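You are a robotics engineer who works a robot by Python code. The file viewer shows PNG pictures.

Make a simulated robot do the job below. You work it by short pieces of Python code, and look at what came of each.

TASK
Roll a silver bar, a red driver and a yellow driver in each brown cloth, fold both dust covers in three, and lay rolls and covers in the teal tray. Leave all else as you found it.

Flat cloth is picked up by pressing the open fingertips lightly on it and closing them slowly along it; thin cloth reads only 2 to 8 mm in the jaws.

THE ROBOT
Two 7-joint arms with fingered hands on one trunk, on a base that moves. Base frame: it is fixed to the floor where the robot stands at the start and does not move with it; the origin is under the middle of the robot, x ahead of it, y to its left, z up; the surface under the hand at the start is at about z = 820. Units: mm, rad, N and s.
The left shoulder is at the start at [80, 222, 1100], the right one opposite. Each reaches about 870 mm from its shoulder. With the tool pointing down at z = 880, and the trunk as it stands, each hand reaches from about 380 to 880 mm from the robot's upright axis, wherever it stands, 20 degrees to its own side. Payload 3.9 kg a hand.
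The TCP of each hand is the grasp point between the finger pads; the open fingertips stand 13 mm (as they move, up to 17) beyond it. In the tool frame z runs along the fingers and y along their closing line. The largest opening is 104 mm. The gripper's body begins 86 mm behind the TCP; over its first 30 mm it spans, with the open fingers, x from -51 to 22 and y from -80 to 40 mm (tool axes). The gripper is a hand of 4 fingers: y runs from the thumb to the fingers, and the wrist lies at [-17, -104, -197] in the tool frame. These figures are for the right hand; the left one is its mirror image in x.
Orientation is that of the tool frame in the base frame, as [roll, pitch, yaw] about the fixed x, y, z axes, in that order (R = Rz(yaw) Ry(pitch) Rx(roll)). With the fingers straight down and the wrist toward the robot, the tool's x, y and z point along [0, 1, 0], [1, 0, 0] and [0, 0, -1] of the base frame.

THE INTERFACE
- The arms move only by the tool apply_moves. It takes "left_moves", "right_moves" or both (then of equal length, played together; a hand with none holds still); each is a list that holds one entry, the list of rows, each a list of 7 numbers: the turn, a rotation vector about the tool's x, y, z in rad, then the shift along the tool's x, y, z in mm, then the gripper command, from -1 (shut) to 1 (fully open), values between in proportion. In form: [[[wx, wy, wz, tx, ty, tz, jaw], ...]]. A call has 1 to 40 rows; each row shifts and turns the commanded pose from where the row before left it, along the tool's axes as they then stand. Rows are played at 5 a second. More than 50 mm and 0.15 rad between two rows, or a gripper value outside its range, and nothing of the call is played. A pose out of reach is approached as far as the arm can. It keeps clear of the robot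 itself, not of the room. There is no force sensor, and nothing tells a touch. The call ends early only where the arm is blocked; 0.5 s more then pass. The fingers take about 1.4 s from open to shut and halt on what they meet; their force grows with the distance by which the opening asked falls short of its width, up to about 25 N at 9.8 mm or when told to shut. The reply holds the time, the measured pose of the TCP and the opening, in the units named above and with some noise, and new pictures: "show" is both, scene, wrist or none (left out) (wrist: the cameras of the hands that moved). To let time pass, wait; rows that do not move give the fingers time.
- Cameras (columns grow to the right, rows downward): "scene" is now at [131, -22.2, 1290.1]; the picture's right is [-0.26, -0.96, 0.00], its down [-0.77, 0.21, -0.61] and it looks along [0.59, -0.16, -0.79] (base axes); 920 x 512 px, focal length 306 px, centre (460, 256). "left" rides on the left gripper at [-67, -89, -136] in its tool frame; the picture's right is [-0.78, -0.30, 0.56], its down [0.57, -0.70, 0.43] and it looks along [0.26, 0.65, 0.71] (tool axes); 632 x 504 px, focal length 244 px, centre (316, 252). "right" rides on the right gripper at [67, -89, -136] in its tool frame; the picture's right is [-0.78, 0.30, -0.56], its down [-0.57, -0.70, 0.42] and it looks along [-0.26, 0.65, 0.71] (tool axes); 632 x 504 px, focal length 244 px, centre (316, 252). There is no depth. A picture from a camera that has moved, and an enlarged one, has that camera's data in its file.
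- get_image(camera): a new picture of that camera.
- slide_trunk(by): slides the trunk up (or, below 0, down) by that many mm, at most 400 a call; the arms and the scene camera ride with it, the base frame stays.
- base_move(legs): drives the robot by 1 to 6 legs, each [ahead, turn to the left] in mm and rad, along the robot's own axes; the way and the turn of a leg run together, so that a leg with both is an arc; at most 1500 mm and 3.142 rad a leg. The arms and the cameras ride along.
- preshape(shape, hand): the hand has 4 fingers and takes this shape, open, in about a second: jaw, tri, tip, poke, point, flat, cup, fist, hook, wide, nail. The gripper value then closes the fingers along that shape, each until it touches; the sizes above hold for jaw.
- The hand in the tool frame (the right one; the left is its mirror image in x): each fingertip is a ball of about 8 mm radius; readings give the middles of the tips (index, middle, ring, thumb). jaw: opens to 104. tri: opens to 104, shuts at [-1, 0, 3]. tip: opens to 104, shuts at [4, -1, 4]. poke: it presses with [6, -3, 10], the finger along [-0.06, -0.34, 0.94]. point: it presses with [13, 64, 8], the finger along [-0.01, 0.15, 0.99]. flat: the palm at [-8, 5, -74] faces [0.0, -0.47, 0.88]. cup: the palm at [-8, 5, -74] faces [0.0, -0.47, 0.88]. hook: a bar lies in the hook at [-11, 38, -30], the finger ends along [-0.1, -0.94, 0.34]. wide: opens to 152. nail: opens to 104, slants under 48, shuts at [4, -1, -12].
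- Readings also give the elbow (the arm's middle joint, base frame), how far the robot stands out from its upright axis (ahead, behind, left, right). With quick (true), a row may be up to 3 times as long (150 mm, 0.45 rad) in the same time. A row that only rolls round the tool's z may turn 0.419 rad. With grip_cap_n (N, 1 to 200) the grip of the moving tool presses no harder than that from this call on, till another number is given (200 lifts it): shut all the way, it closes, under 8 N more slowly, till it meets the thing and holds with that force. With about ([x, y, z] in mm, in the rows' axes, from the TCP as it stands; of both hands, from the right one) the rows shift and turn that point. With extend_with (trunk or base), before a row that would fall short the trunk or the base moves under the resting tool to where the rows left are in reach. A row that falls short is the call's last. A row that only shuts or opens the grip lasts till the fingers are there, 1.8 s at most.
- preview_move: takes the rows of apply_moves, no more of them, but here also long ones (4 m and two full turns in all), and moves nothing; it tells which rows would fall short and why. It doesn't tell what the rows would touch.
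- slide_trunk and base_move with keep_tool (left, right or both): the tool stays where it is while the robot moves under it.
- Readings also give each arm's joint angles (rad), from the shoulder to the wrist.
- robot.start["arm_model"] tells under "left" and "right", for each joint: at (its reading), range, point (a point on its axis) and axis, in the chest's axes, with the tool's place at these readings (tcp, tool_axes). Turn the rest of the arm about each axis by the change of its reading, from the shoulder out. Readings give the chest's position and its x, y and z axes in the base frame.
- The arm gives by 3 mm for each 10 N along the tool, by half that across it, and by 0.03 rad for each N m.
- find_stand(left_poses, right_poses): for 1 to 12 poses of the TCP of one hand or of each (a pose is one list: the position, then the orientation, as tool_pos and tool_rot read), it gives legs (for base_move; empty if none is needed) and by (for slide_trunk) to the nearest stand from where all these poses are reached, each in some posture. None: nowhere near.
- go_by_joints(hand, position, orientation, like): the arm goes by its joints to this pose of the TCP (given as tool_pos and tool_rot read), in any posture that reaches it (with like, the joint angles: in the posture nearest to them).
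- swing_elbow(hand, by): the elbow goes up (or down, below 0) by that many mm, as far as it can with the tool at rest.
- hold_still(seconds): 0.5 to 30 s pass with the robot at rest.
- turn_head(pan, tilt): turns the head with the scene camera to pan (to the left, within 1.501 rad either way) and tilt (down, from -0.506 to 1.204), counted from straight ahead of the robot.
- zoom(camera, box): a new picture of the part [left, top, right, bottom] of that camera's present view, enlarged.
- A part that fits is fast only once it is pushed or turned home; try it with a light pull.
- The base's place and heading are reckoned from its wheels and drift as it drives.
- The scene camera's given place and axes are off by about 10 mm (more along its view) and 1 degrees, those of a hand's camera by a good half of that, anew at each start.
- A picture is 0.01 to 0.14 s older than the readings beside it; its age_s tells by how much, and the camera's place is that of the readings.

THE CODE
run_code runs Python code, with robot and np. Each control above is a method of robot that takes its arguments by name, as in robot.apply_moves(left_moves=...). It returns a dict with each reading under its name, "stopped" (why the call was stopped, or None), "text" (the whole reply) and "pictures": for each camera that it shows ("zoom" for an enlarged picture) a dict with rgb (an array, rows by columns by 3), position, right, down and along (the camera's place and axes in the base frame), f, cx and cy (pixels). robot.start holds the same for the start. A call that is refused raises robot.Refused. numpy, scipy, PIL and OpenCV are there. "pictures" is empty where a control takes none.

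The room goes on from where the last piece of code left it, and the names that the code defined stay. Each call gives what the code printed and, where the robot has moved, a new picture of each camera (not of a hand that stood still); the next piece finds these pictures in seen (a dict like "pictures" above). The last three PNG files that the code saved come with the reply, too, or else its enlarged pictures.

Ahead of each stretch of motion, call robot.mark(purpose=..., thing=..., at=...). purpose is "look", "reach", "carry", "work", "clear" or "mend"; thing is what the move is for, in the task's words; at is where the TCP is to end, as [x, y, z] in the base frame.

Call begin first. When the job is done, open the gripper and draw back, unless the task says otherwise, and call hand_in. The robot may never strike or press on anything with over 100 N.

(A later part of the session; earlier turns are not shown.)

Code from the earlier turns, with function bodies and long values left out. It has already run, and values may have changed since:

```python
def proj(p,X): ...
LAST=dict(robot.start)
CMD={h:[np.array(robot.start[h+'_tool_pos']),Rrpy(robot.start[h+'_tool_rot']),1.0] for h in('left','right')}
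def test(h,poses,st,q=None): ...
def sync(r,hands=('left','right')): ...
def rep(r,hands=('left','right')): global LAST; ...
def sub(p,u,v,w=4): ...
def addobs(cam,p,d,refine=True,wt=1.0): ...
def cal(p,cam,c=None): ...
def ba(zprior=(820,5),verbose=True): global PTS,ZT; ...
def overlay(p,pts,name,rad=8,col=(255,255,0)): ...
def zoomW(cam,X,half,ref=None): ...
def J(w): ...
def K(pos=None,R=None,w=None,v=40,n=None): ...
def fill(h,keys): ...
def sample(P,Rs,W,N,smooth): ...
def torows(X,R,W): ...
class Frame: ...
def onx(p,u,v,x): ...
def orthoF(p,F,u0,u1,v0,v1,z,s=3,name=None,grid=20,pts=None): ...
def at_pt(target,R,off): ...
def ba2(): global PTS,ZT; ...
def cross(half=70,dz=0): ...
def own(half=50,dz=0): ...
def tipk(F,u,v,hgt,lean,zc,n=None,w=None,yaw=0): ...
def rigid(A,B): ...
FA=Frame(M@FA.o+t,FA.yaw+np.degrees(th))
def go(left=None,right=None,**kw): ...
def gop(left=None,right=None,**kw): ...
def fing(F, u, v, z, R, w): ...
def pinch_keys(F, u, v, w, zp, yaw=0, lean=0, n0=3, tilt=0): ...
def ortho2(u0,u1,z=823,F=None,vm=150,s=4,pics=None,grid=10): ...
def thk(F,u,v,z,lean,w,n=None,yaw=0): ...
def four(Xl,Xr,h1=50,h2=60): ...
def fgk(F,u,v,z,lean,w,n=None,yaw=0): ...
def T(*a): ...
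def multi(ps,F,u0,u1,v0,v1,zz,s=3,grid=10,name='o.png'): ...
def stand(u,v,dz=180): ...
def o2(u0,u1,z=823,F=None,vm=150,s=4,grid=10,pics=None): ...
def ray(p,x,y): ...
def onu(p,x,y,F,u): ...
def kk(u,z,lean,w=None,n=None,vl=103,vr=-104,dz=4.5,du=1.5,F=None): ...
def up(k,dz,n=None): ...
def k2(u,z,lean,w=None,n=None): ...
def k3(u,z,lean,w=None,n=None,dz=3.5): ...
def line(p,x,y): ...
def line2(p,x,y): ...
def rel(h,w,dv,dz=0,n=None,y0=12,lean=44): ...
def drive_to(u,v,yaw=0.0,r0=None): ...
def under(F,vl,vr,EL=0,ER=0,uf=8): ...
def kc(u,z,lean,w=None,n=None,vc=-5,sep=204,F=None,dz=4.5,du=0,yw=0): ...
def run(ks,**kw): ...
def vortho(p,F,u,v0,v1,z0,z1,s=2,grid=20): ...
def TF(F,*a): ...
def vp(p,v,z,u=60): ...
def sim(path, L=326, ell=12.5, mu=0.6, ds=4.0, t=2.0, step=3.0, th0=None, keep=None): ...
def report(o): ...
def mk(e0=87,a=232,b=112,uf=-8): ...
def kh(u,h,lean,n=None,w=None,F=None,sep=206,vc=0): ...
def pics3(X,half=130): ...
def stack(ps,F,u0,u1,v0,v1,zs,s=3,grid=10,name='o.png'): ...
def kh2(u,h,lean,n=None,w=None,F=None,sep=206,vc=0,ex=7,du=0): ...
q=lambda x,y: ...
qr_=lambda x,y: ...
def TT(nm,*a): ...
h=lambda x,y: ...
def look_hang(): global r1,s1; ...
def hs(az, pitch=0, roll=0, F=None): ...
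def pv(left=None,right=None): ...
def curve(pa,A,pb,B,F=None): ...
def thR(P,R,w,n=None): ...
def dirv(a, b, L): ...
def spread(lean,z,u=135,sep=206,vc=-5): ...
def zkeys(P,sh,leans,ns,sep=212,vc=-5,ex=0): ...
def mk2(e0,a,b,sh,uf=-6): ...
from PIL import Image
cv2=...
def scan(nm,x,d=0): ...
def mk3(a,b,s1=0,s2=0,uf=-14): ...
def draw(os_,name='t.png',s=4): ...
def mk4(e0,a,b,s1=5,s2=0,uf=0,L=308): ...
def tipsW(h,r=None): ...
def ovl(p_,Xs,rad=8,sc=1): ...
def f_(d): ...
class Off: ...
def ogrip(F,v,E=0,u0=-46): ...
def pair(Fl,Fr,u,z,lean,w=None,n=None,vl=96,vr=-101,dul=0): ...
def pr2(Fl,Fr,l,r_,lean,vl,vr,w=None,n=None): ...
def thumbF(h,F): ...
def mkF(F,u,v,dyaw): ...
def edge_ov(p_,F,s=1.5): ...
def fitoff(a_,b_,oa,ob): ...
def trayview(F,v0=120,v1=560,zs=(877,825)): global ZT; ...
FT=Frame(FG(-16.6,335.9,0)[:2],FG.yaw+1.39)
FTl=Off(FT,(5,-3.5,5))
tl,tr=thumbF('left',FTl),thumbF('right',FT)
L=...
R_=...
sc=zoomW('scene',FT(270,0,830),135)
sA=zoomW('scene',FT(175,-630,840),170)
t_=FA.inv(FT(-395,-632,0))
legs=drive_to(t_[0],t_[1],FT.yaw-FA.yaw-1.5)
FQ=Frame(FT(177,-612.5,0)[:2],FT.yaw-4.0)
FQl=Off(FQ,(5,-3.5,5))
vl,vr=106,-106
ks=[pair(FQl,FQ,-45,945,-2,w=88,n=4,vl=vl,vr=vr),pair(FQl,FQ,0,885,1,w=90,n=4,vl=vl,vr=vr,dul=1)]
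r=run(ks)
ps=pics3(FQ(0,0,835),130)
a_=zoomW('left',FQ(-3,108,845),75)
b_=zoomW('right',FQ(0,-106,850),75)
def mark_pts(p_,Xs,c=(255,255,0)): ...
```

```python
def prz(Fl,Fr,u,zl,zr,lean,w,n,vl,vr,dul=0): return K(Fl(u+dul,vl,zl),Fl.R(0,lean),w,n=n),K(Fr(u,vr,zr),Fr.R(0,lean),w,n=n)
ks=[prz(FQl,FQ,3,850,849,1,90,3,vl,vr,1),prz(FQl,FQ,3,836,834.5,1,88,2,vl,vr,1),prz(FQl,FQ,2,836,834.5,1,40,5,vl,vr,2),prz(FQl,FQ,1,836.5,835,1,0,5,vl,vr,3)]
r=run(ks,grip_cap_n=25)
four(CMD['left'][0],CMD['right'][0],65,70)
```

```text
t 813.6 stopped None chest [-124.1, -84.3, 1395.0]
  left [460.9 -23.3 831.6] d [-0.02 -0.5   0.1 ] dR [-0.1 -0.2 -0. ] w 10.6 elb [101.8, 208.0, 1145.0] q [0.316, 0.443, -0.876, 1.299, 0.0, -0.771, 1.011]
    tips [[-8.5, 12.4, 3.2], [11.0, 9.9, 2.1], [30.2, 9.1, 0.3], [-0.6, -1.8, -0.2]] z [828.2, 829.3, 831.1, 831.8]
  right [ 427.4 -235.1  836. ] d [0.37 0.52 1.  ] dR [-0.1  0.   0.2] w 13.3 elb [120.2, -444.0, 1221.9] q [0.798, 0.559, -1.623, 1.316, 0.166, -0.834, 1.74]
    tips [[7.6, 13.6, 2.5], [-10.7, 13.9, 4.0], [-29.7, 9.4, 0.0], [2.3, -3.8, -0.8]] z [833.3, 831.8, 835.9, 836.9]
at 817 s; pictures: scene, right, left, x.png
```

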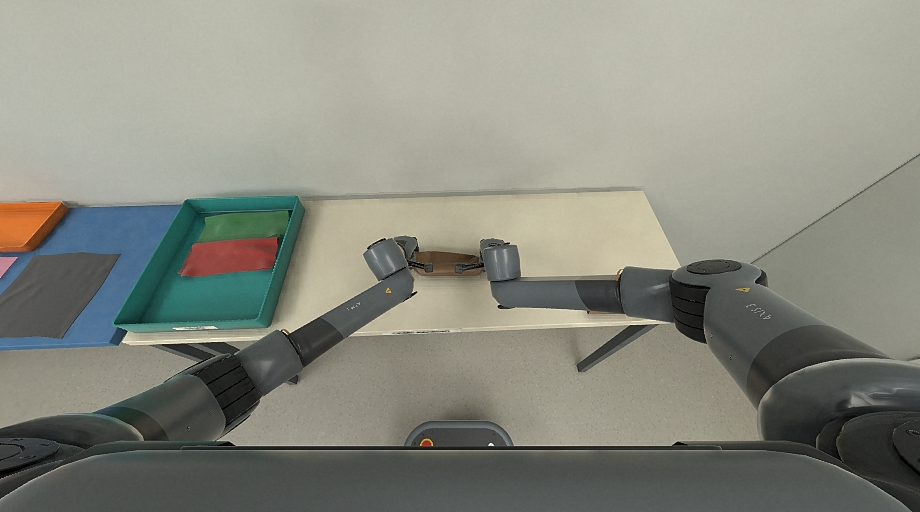

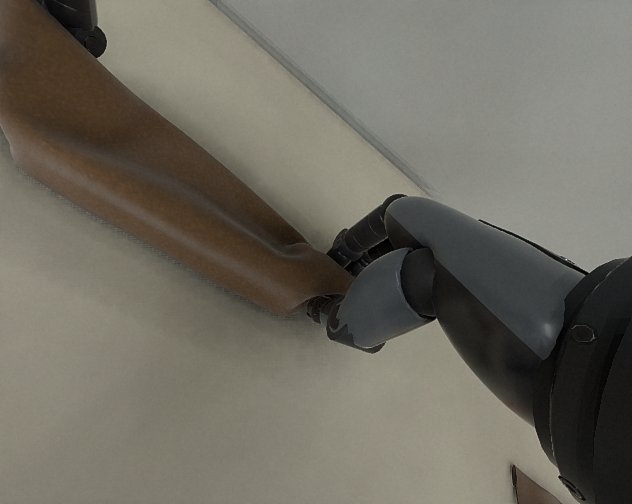

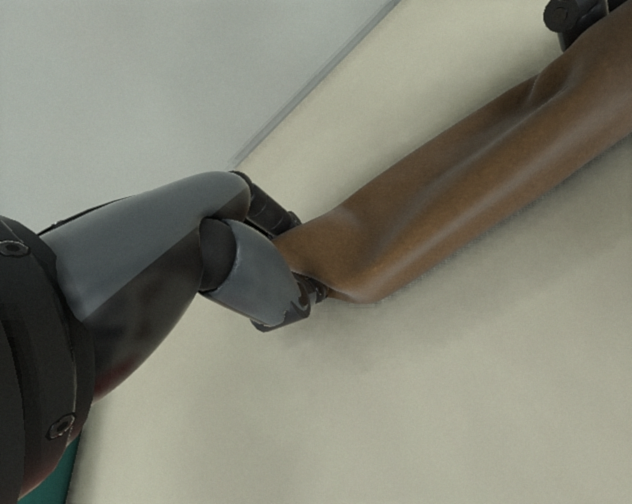

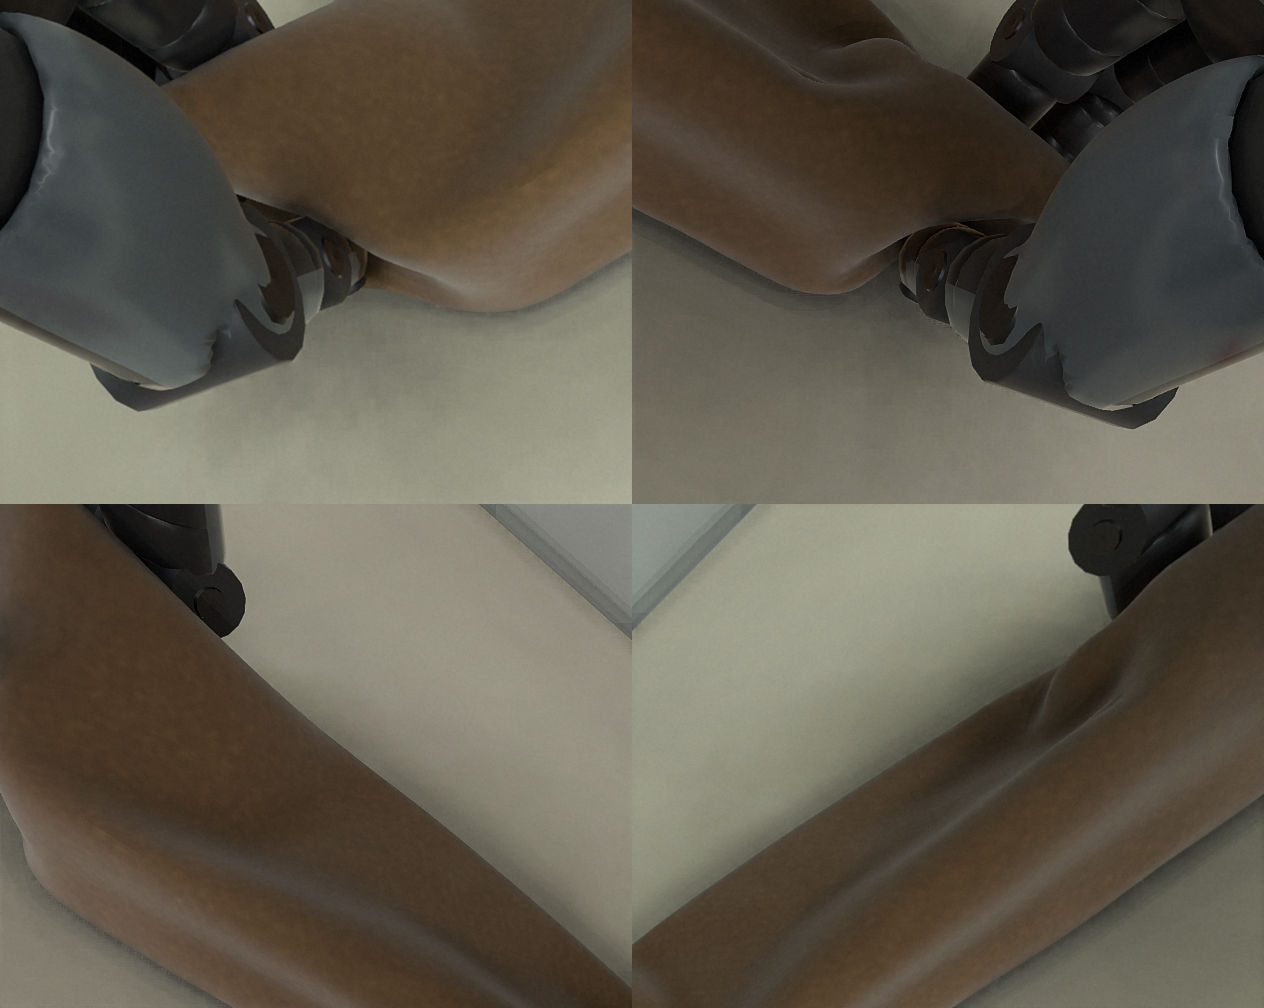

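```python
robot.mark(purpose="carry",thing="first roll",at=[float(x) for x in FQl(4,vl,885)])
ks=[prz(FQl,FQ,1,850,849,1,None,3,vl-.5,vr+.5,3),prz(FQl,FQ,-2,885,884,0,None,4,vl-1,vr+1,3)]
r=run(ks)
four(CMD['left'][0]+[0,-30,-10],CMD['right'][0]+[0,30,-10],90,90)
Image.fromarray(zoomW('scene',FQ(0,0,860),90)['rgb']).save('s.png')
```

```text
t 818.6 stopped None chest [-123.1, -84.5, 1395.2]
  left [458.2 -22.9 880. ] d [0.41 0.38 0.  ] dR [ 0.1  0.4 -0. ] w 4.1 elb [100.0, 231.2, 1151.9] q [0.3, 0.524, -0.855, 1.504, 0.045, -0.904, 0.988]
    tips [[-7.8, 12.2, 3.7], [10.8, 8.6, 3.6], [30.0, 4.7, 0.0], [-0.4, -1.4, 0.1]] z [876.2, 876.3, 880.0, 879.9]
  right [ 424.2 -234.2  884.2] d [-0.04 -0.06  0.2 ] dR [-0.2 -0.1  0.1] w 7.6 elb [120.9, -469.1, 1245.1] q [0.84, 0.665, -1.6, 1.525, 0.19, -0.944, 1.728]
    tips [[8.4, 13.3, 3.6], [-11.0, 12.2, 3.9], [-30.3, 6.8, -0.1], [1.5, -4.1, 0.2]] z [880.6, 880.4, 884.4, 884.0]
at 819 s; pictures: scene, right, left, x.png, s.png
```

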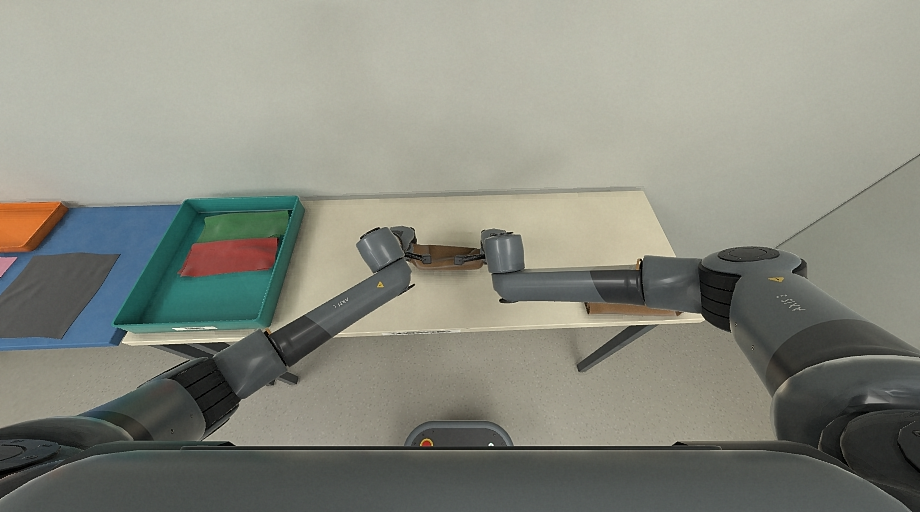

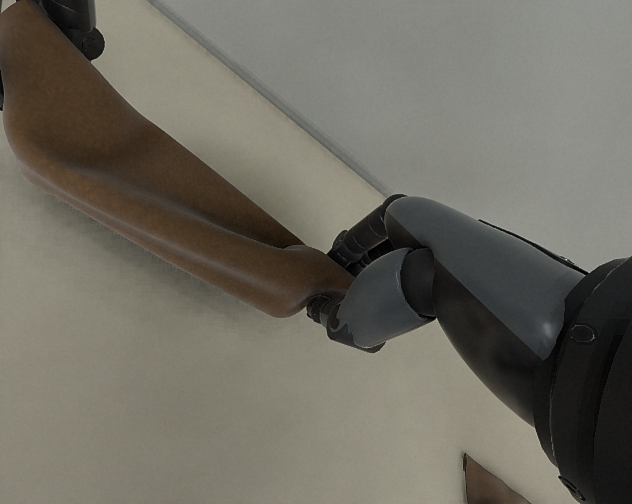

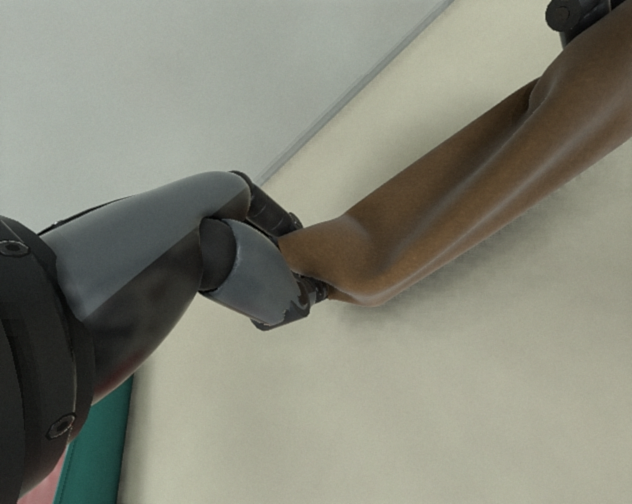

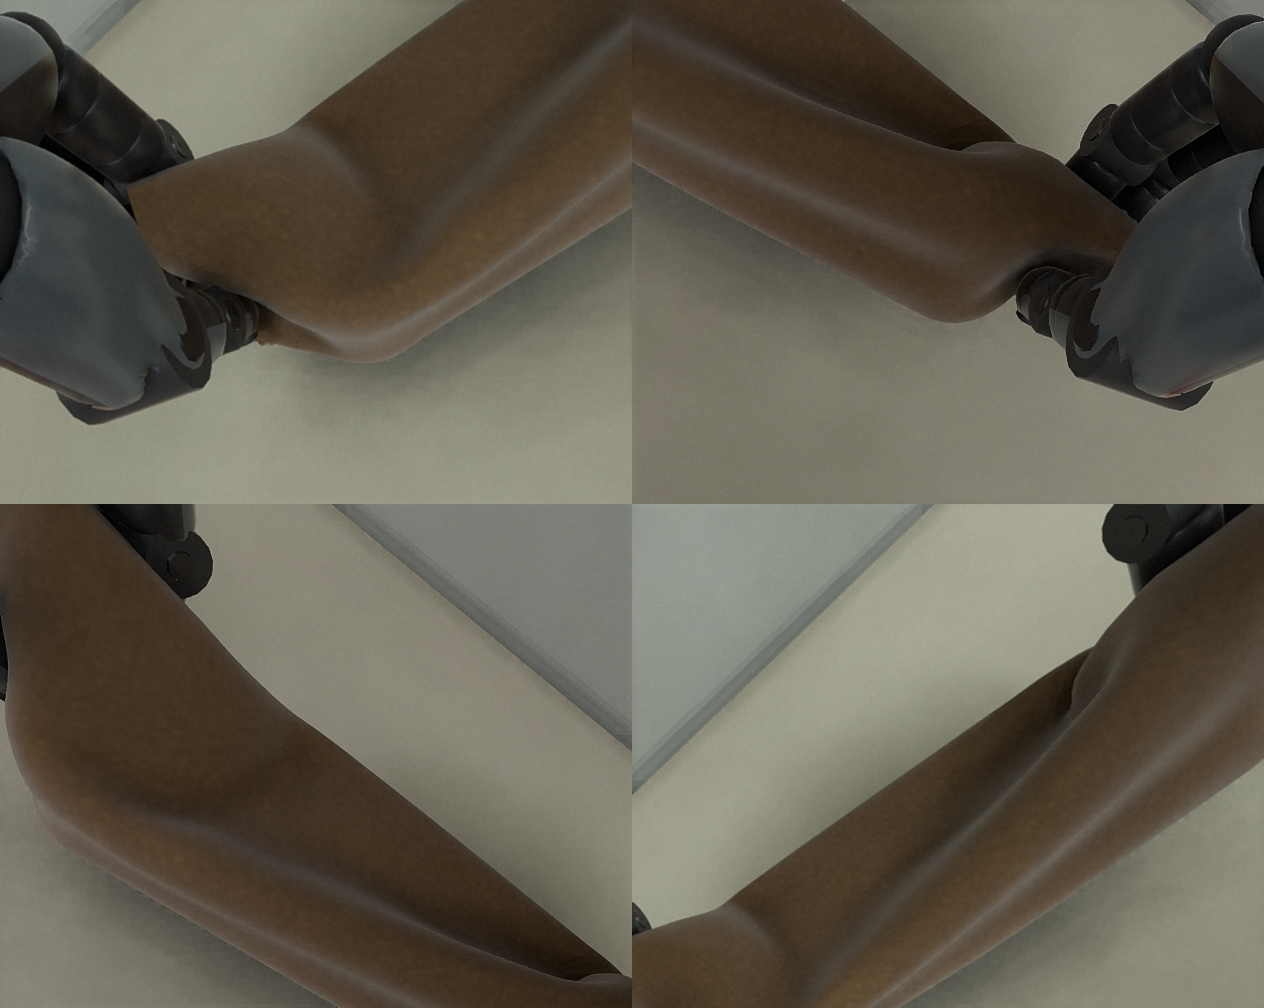

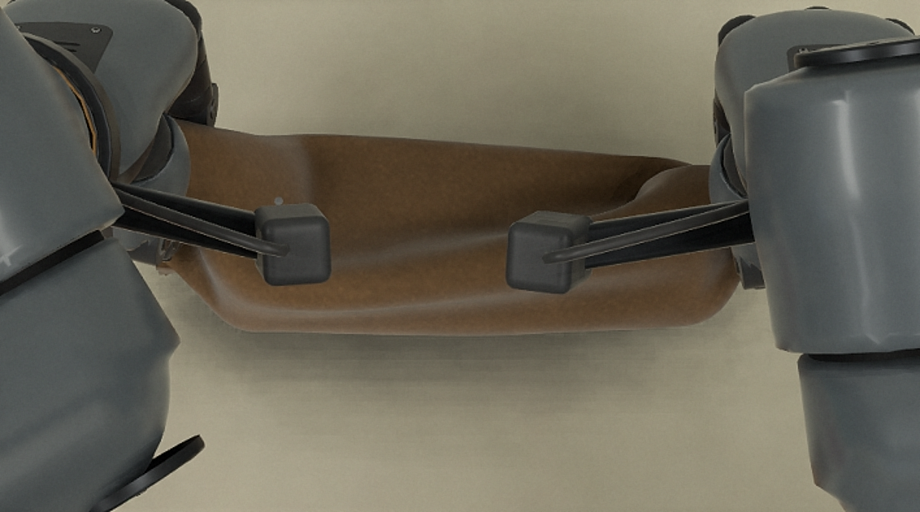

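```python
def gs(r=None):
    r=r or LAST;return [(h,r[h+'_grip_width'],r[h+'_fingertips']) for h in('left','right')]
p0=[zoomW(h,CMD[h][0]+[0,s_*25,0],70) for h,s_ in(('left',-1),('right',1))]
FQ2=Frame(FT(120,-620,0)[:2],FT.yaw-2.3);FQ2l=Off(FQ2,(5,-3.5,5))
ks=[prz(FQ2l,FQ2,25,925,924,0,None,4,vl-1,vr+1,3),prz(FQ2l,FQ2,0,950,949,0,None,4,vl-1,vr+1,3)]
robot.mark(purpose="carry",thing="first roll",at=[float(x) for x in ks[-1][0]['pos']])
r=run(ks)
def cmp2(p0):
    p1=[zoomW(h,CMD[h][0]+CMD[h][1]@np.array([s_*25,0,0]),70) for h,s_ in(('left',-1),('right',1))]
    Image.fromarray(np.vstack([np.hstack([p['rgb'] for p in p0]),np.hstack([p['rgb'] for p in p1])])).save('x.png');return p1
p1=cmp2(p0)
```

```text
t 821.0 stopped None chest [-123.3, -84.3, 1395.1]
  left [399.3 -25.1 944.9] d [ 0.18  0.01 -0.1 ] dR [ 0.1  0.2 -0.1] w 3.9 elb [65.0, 263.1, 1154.1] q [0.169, 0.614, -0.827, 1.881, -0.009, -1.141, 1.026]
    tips [[-7.8, 12.2, 3.7], [10.8, 8.6, 3.6], [30.0, 4.7, 0.0], [-0.4, -1.4, 0.1]] z [941.1, 941.3, 944.9, 944.8]
  right [ 372.3 -236.2  948.9] d [ 0.47  0.67 -0.1 ] dR [-0.1 -0.2 -0.3] w 7.6 elb [101.1, -515.1, 1276.1] q [0.848, 0.869, -1.585, 1.906, 0.183, -1.107, 1.73]
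    tips [[8.4, 13.3, 3.6], [-11.0, 12.2, 3.9], [-30.3, 6.8, -0.1], [1.5, -4.1, 0.2]] z [945.3, 945.1, 949.1, 948.7]
at 822 s; pictures: scene, right, left, x.png
```

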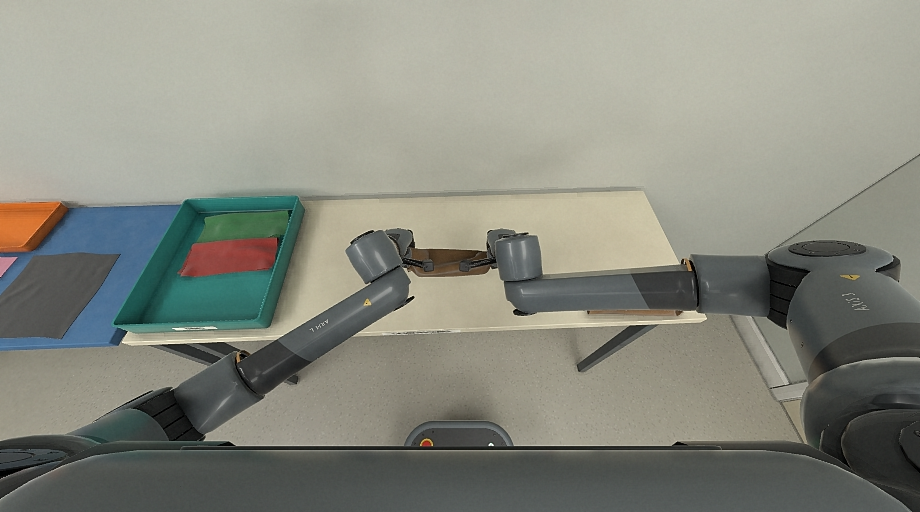

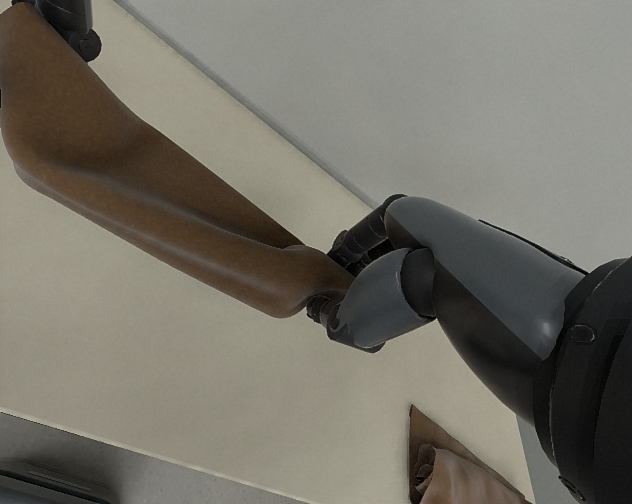

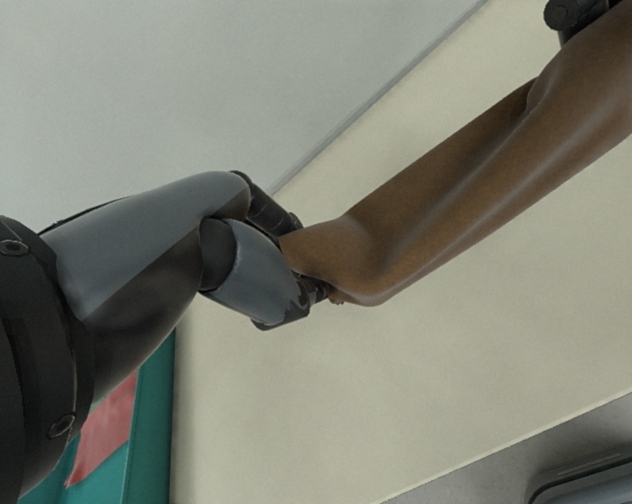

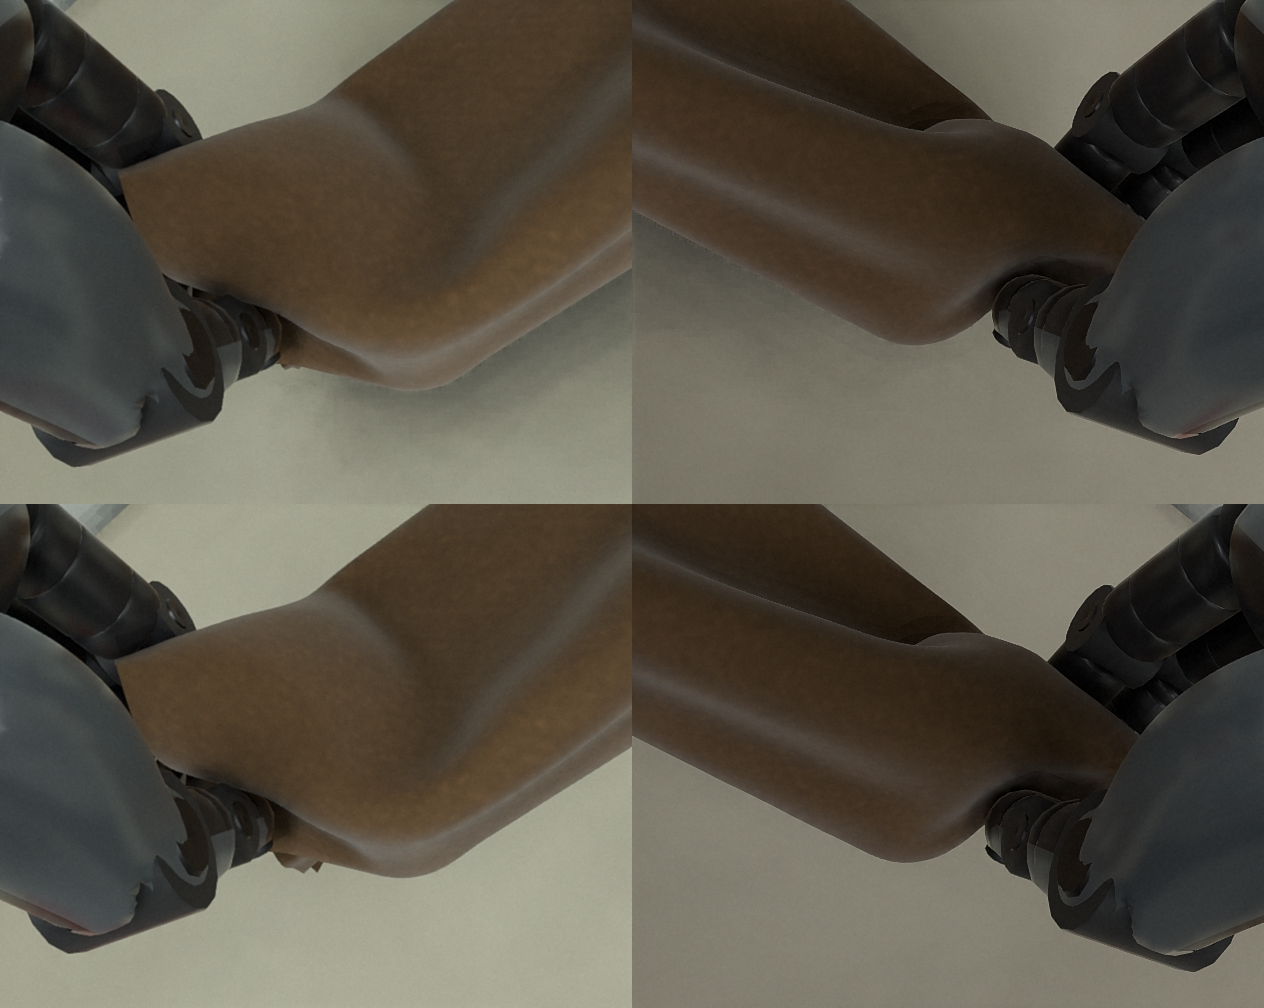

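```python
sc=cal(robot.get_image(camera='scene')['pictures']['scene'],'scene')
def bpz(p_,x,y,z):
    o,d=ray(p_,x,y);return o+d*(z-o[2])/d[2]
c1,c2=FT.inv(bpz(sc,272,321,877)),FT.inv(bpz(sc,113,324,877));print(c1,c2)
vc=(c1[1]+c2[1])/2
t_=FA.inv(FT(-395,vc+10,0));legs=drive_to(t_[0],t_[1],FT.yaw-FA.yaw+1.0);print(legs)
robot.mark(purpose="carry",thing="first roll",at=[float(x) for x in FT(118,vc+108,945)])
r=robot.base_move(legs=[[0,0.45]]);sync(r);rep(r);print(r['robot x, y, heading'])
p2=cmp2(p1)
```

```text
[  13.13 -192.59  877.  ] [ 18.21 180.18 877.  ]
[[0, -1.5281418917538812], [-626.5718591919065, 0], [0, 1.5842324270121413]]
t 832.5 stopped None chest [-123.1, -84.3, 1395.1]
  left [320.1 198.5 944.8] d [0. 0. 0.] dR [0. 0. 0.] w 3.9 elb [-106.0, 311.0, 1153.7] q [0.168, 0.616, -0.827, 1.881, -0.007, -1.14, 1.025]
    tips [[-7.8, 12.2, 3.7], [10.8, 8.6, 3.6], [30.0, 4.7, 0.0], [0.2, -1.4, 0.5]] z [941.0, 941.2, 944.8, 944.3]
  right [388.4  -3.3 949.1] d [0. 0. 0.] dR [0. 0. 0.] w 6.4 elb [267.0, -374.1, 1276.9] q [0.85, 0.873, -1.587, 1.908, 0.183, -1.101, 1.723]
    tips [[8.3, 13.8, 3.3], [-11.0, 12.2, 3.9], [-30.4, 6.3, -0.4], [2.6, -3.5, 0.4]] z [945.8, 945.3, 949.6, 948.7]
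[-121.6, -85.9, 0.318]
at 835 s; pictures: scene, right, left, x.png
```

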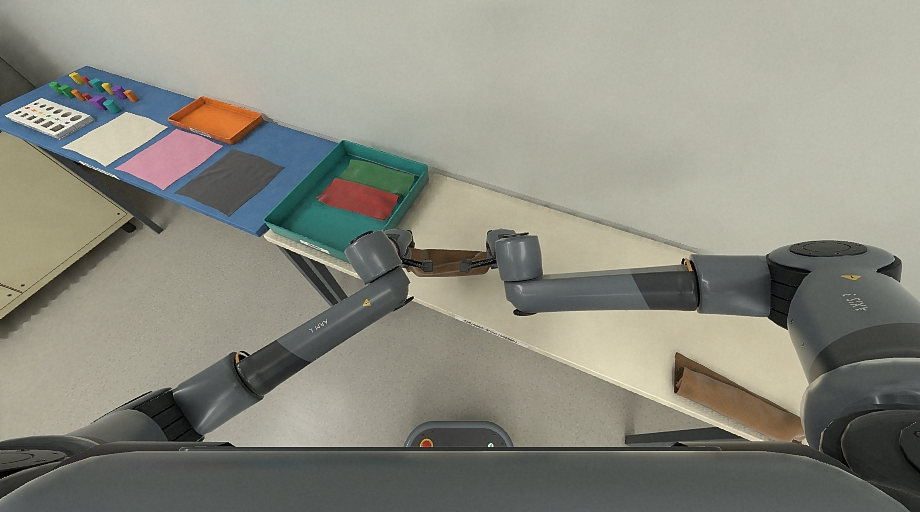

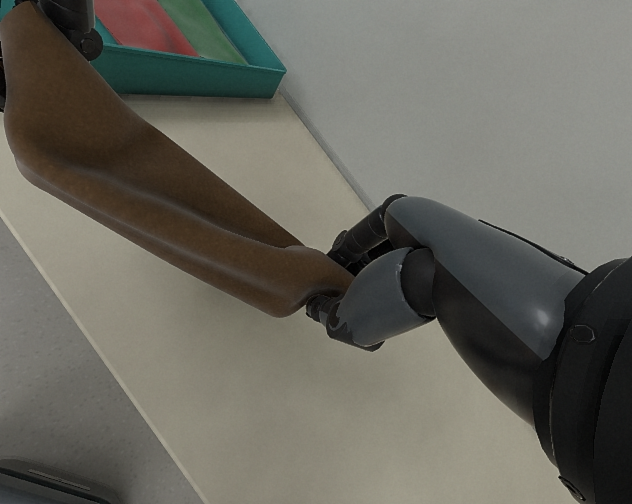

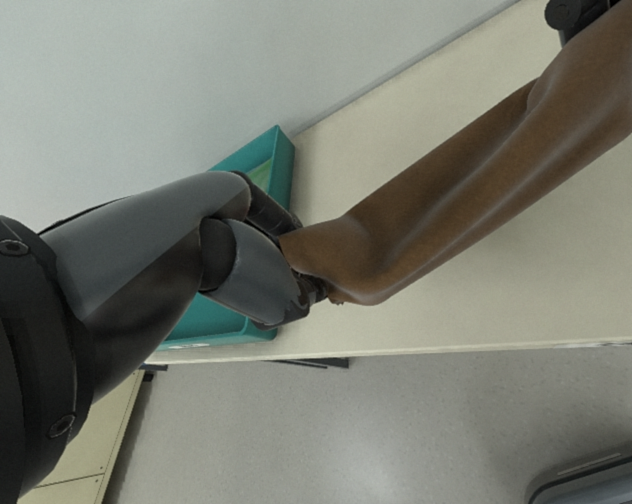

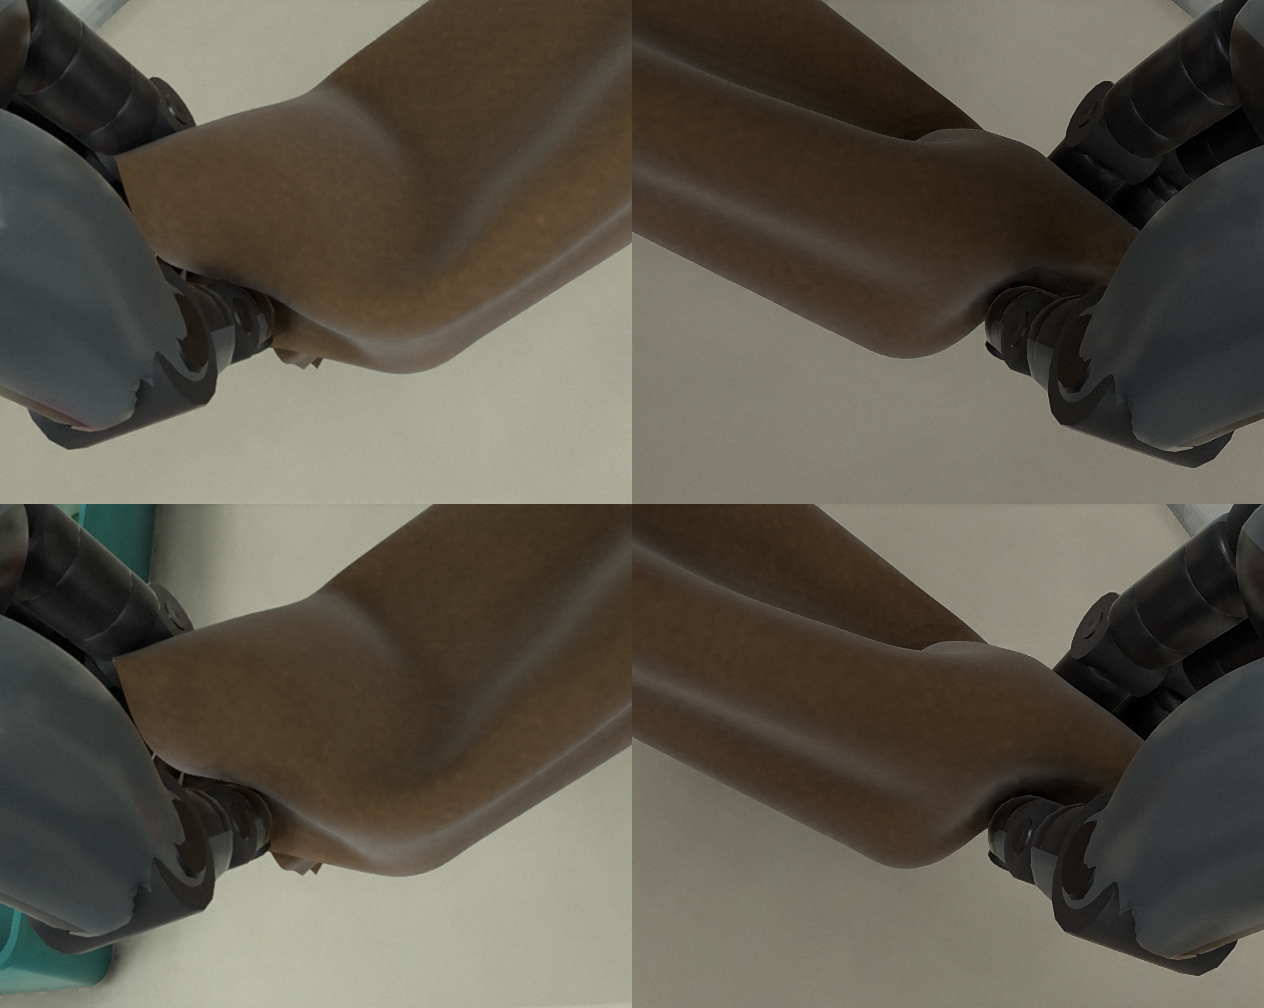

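```python
t_=FA.inv(FT(-405,vc+10,0));legs=drive_to(t_[0],t_[1],FT.yaw-FA.yaw);print(legs)
assert legs[1][0]>0
r=robot.base_move(legs=legs);sync(r);rep(r);print(r['robot x, y, heading'],FT.inv(np.r_[r['robot x, y, heading'][:2],0]),np.degrees(r['robot x, y, heading'][2])-FT.yaw)
p3=cmp2(p2)
trayview(FT,-220,220)
```

```text
[[0, 1.1793982896692512], [626.6032302825022, 0], [0, -1.5947610469309343]]
Traceback (most recent call last):
  File "code305", line 3, in <module>
    r=robot.base_move(legs=legs);sync(r);rep(r);print(r['robot x, y, heading'],FT.inv(np.r_[r['robot x, y, heading'][:2],0]),np.degrees(r['robot x, y, heading'][2])-FT.yaw)
Refused: the controller broke the call off; the robot may have moved
at 875 s; pictures: scene, right, left
```

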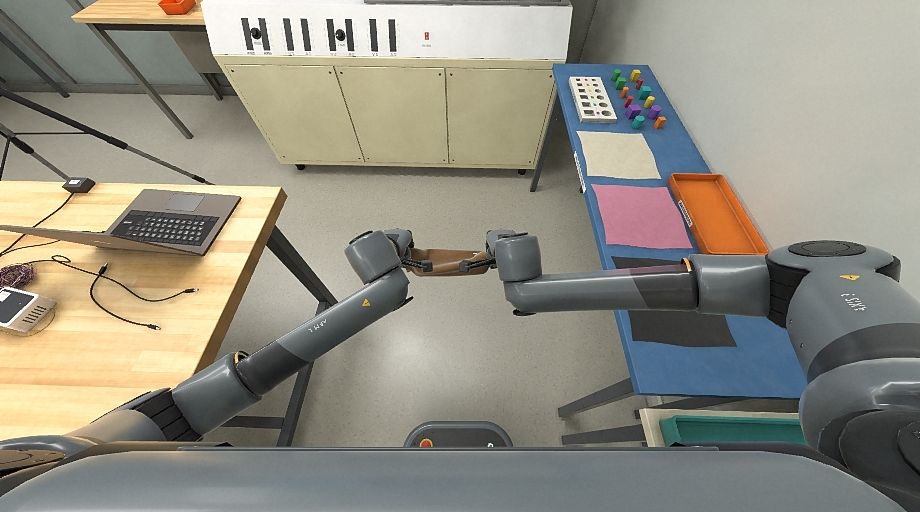

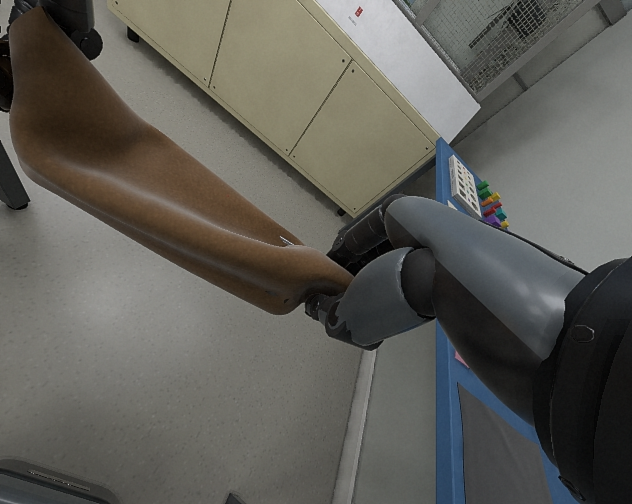

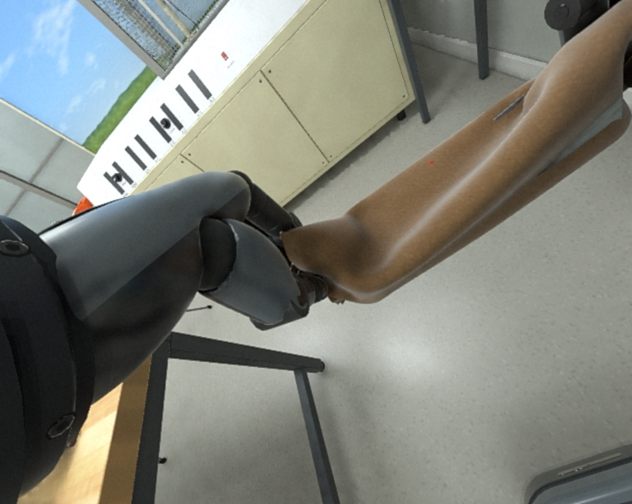

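```python
r=robot.get_image(camera='scene');print(r['text']);print(r.keys())
pl=robot.get_image(camera='left')['pictures']['left'];pr=robot.get_image(camera='right')['pictures']['right']
print(r['pictures']['scene']['position'],r['pictures']['scene']['along'],FT.inv(np.array(r['pictures']['scene']['position'])))
a_=robot.zoom(camera='left',box=[400,20,632,205])['pictures']['zoom'];b_=robot.zoom(camera='right',box=[170,180,370,340])['pictures']['zoom']
c_=robot.zoom(camera='left',box=[250,170,450,330])['pictures']['zoom'];d_=robot.zoom(camera='right',box=[0,0,250,200])['pictures']['zoom']
Image.fromarray(np.vstack([np.hstack([a_['rgb'],b_['rgb']]),np.hstack([c_['rgb'],d_['rgb']])])).save('x.png')
Image.fromarray(robot.zoom(camera='scene',box=[370,215,530,304])['pictures']['zoom']['rgb']).save('s.png')
```

```text
taken
dict_keys(['stopped', 'text', 'taken', 'pictures'])
[ -87.   637.4 1581.3] [ 0.03  0.54 -0.84] [-425.86  100.61 1581.3 ]
at 876 s; pictures: x.png, s.png
```

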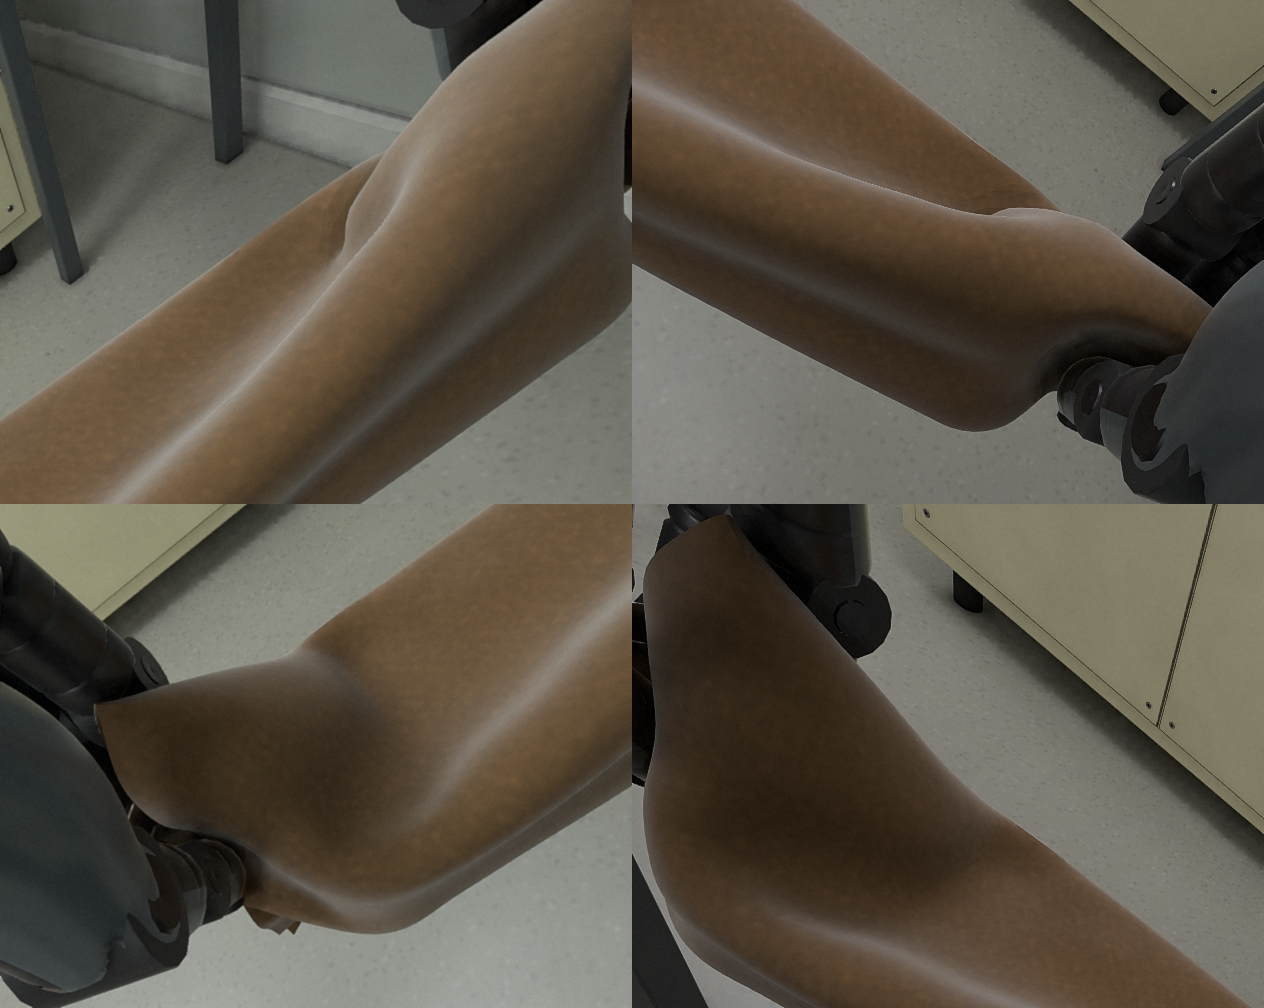

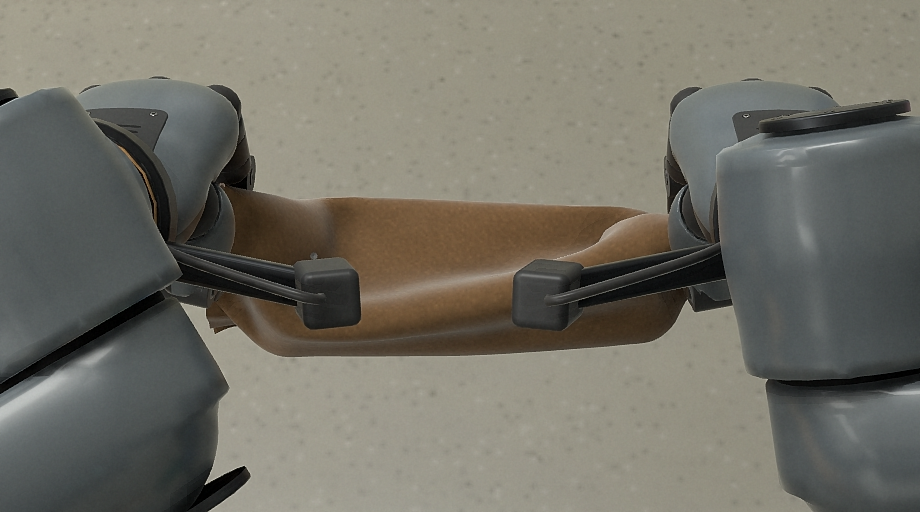

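```python
import time
t0=time.time();r=robot.hold_still(seconds=0.5);sync(r);rep(r);print(r['robot x, y, heading'],FT.inv(np.r_[r['robot x, y, heading'][:2],0]),np.degrees(r['robot x, y, heading'][2])-FT.yaw,time.time()-t0,vc)
print(r['text'])
```

```text
t 876.5 stopped None chest [-93.2, 510.1, 1395.1]
  left [-196.7 1025.5  944.4] d [0. 0. 0.] dR [0. 0. 0.] w 3.7 elb [-456.0, 669.0, 1154.0] q [0.168, 0.616, -0.827, 1.881, -0.007, -1.14, 1.025]
    tips [[-7.8, 12.2, 3.7], [10.8, 8.6, 3.6], [30.0, 4.7, 0.0], [0.1, -0.2, -1.2]] z [940.6, 940.8, 944.4, 945.6]
  right [  16.3 1016.2  949.2] d [0. 0. 0.] dR [0. 0. 0.] w 6.2 elb [318.1, 769.0, 1277.1] q [0.85, 0.873, -1.587, 1.908, 0.183, -1.101, 1.723]
    tips [[8.3, 13.8, 3.3], [-11.1, 11.7, 3.7], [-30.4, 6.3, -0.4], [2.5, -3.1, -0.1]] z [945.9, 945.6, 949.7, 949.3]
[-96.1, 511.1, 1.522] [-422.64  -25.98    0.  ] 92.78265149176248 7.061296463012695 -6.204420558035309
clock: 876.5
left_tool_pos: [-196.7, 1025.5, 944.4]
left_tool_rot: [-3.138, -0.002, 3.086]
left_grip_width: 3.7
left_shape: jaw
left_fingertips: [[-7.8, 12.2, 3.7], [10.8, 8.6, 3.6], [30.0, 4.7, 0.0], [0.1, -0.2, -1.2]]
left_joint angles: [0.168, 0.616, -0.827, 1.881, -0.007, -1.14, 1.025]
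left_elbow: [-456.0, 669.0, 1154.0]
right_tool_pos: [16.3, 1016.2, 949.2]
right_tool_rot: [3.14, 0.004, 3.091]
right_grip_width: 6.2
right_shape: jaw
right_fingertips: [[8.3, 13.8, 3.3], [-11.1, 11.7, 3.7], [-30.4, 6.3, -0.4], [2.5, -3.1, -0.1]]
right_joint angles: [0.85, 0.873, -1.587, 1.908, 0.183, -1.101, 1.723]
right_elbow: [318.1, 769.0, 1277.1]
trunk travel left (down, up): [-848.0, 92.0]
robot x, y, heading: [-96.1, 511.1, 1.522]
stands out: [560.0, 240.0, 440.0, 470.0]
chest position: [-93.2, 510.1, 1395.1]
chest axes: [[0.0501, 0.9987, -0.0002], [-0.9987, 0.0501, 0.0], [0.0, 0.0002, 1.0]]
head pan, tilt: [0.002, 1.002]
at 877 s; pictures: scene
```

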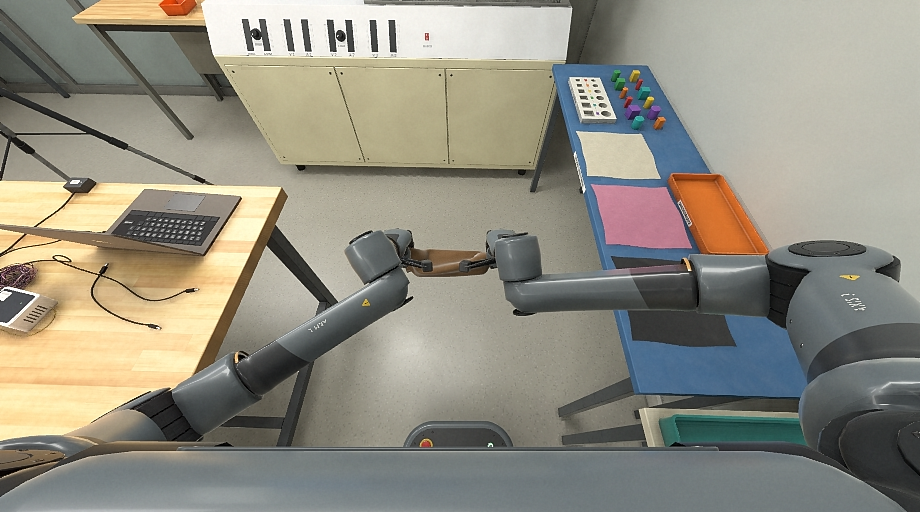

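```python
t0=time.time();r=robot.base_move(legs=[[28,-0.80]]);sync(r);rep(r);print(r['robot x, y, heading'],FT.inv(np.r_[r['robot x, y, heading'][:2],0]),np.degrees(r['robot x, y, heading'][2])-FT.yaw,time.time()-t0)
```

```text
t 895.5 stopped None chest [-81.2, 534.0, 1395.4]
  left [222.2 963.6 944.8] d [0. 0. 0.] dR [0. 0. 0.] w 3.7 elb [-215.1, 905.9, 1153.9] q [0.168, 0.616, -0.827, 1.881, -0.009, -1.141, 1.025]
    tips [[-7.8, 12.2, 3.7], [10.8, 8.6, 3.6], [30.0, 4.7, 0.0], [0.1, -0.8, -0.3]] z [941.0, 941.2, 944.8, 945.1]
  right [361.8 802.4 949.4] d [0. 0. 0.] dR [0. 0. 0.] w 6.2 elb [390.1, 414.0, 1276.9] q [0.85, 0.873, -1.587, 1.908, 0.183, -1.101, 1.723]
    tips [[8.3, 13.8, 3.3], [-11.1, 11.7, 3.7], [-30.4, 6.3, -0.4], [2.0, -3.9, -0.7]] z [946.1, 945.8, 949.9, 950.1]
[-77.3, 535.4, 0.712] [-406.29    0.04    0.  ] 46.37307008616579 349.6594774723053
at 896 s; pictures: scene, right, left
```

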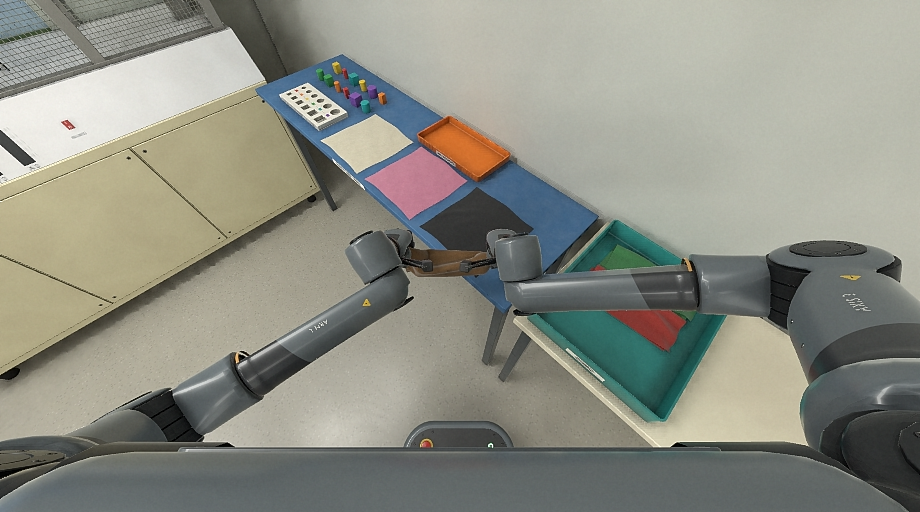

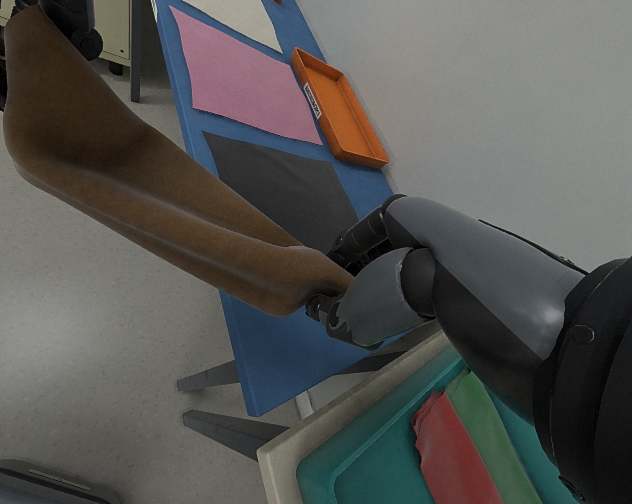

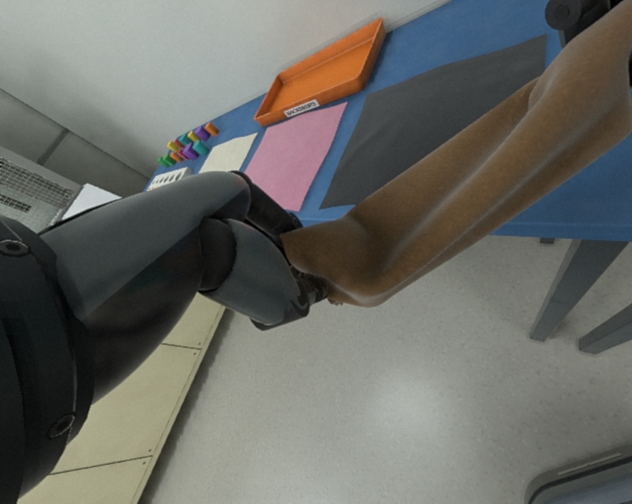

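```python
t0=time.time();r=robot.base_move(legs=[[0,-0.80]]);sync(r);rep(r);print(r['robot x, y, heading'],FT.inv(np.r_[r['robot x, y, heading'][:2],0]),np.degrees(r['robot x, y, heading'][2])-FT.yaw,time.time()-t0)
trayview(FT,-220,220)
```

```text
t 918.5 stopped None chest [-81.0, 533.7, 1395.4]
  left [439.2 610.4 944.8] d [0. 0. 0.] dR [0. 0. 0.] w 3.2 elb [96.0, 887.1, 1154.0] q [0.168, 0.616, -0.827, 1.881, -0.009, -1.14, 1.025]
    tips [[-7.8, 12.2, 3.7], [10.6, 10.2, 3.9], [30.0, 4.7, 0.0], [0.7, -1.6, 0.0]] z [941.0, 940.9, 944.8, 944.8]
  right [418.6 398.1 949.2] d [0. 0. 0.] dR [0. 0. 0.] w 6.0 elb [156.2, 110.0, 1276.9] q [0.85, 0.873, -1.587, 1.908, 0.183, -1.101, 1.723]
    tips [[8.3, 13.8, 3.3], [-11.1, 11.7, 3.7], [-30.4, 6.3, -0.4], [1.3, -3.9, 0.2]] z [945.9, 945.5, 949.7, 949.0]
[-82.2, 532.6, -0.1] [-410.9    -3.23    0.  ] -0.15110287845705805 454.5592668056488
at 920 s; pictures: scene, right, left, o.png
```

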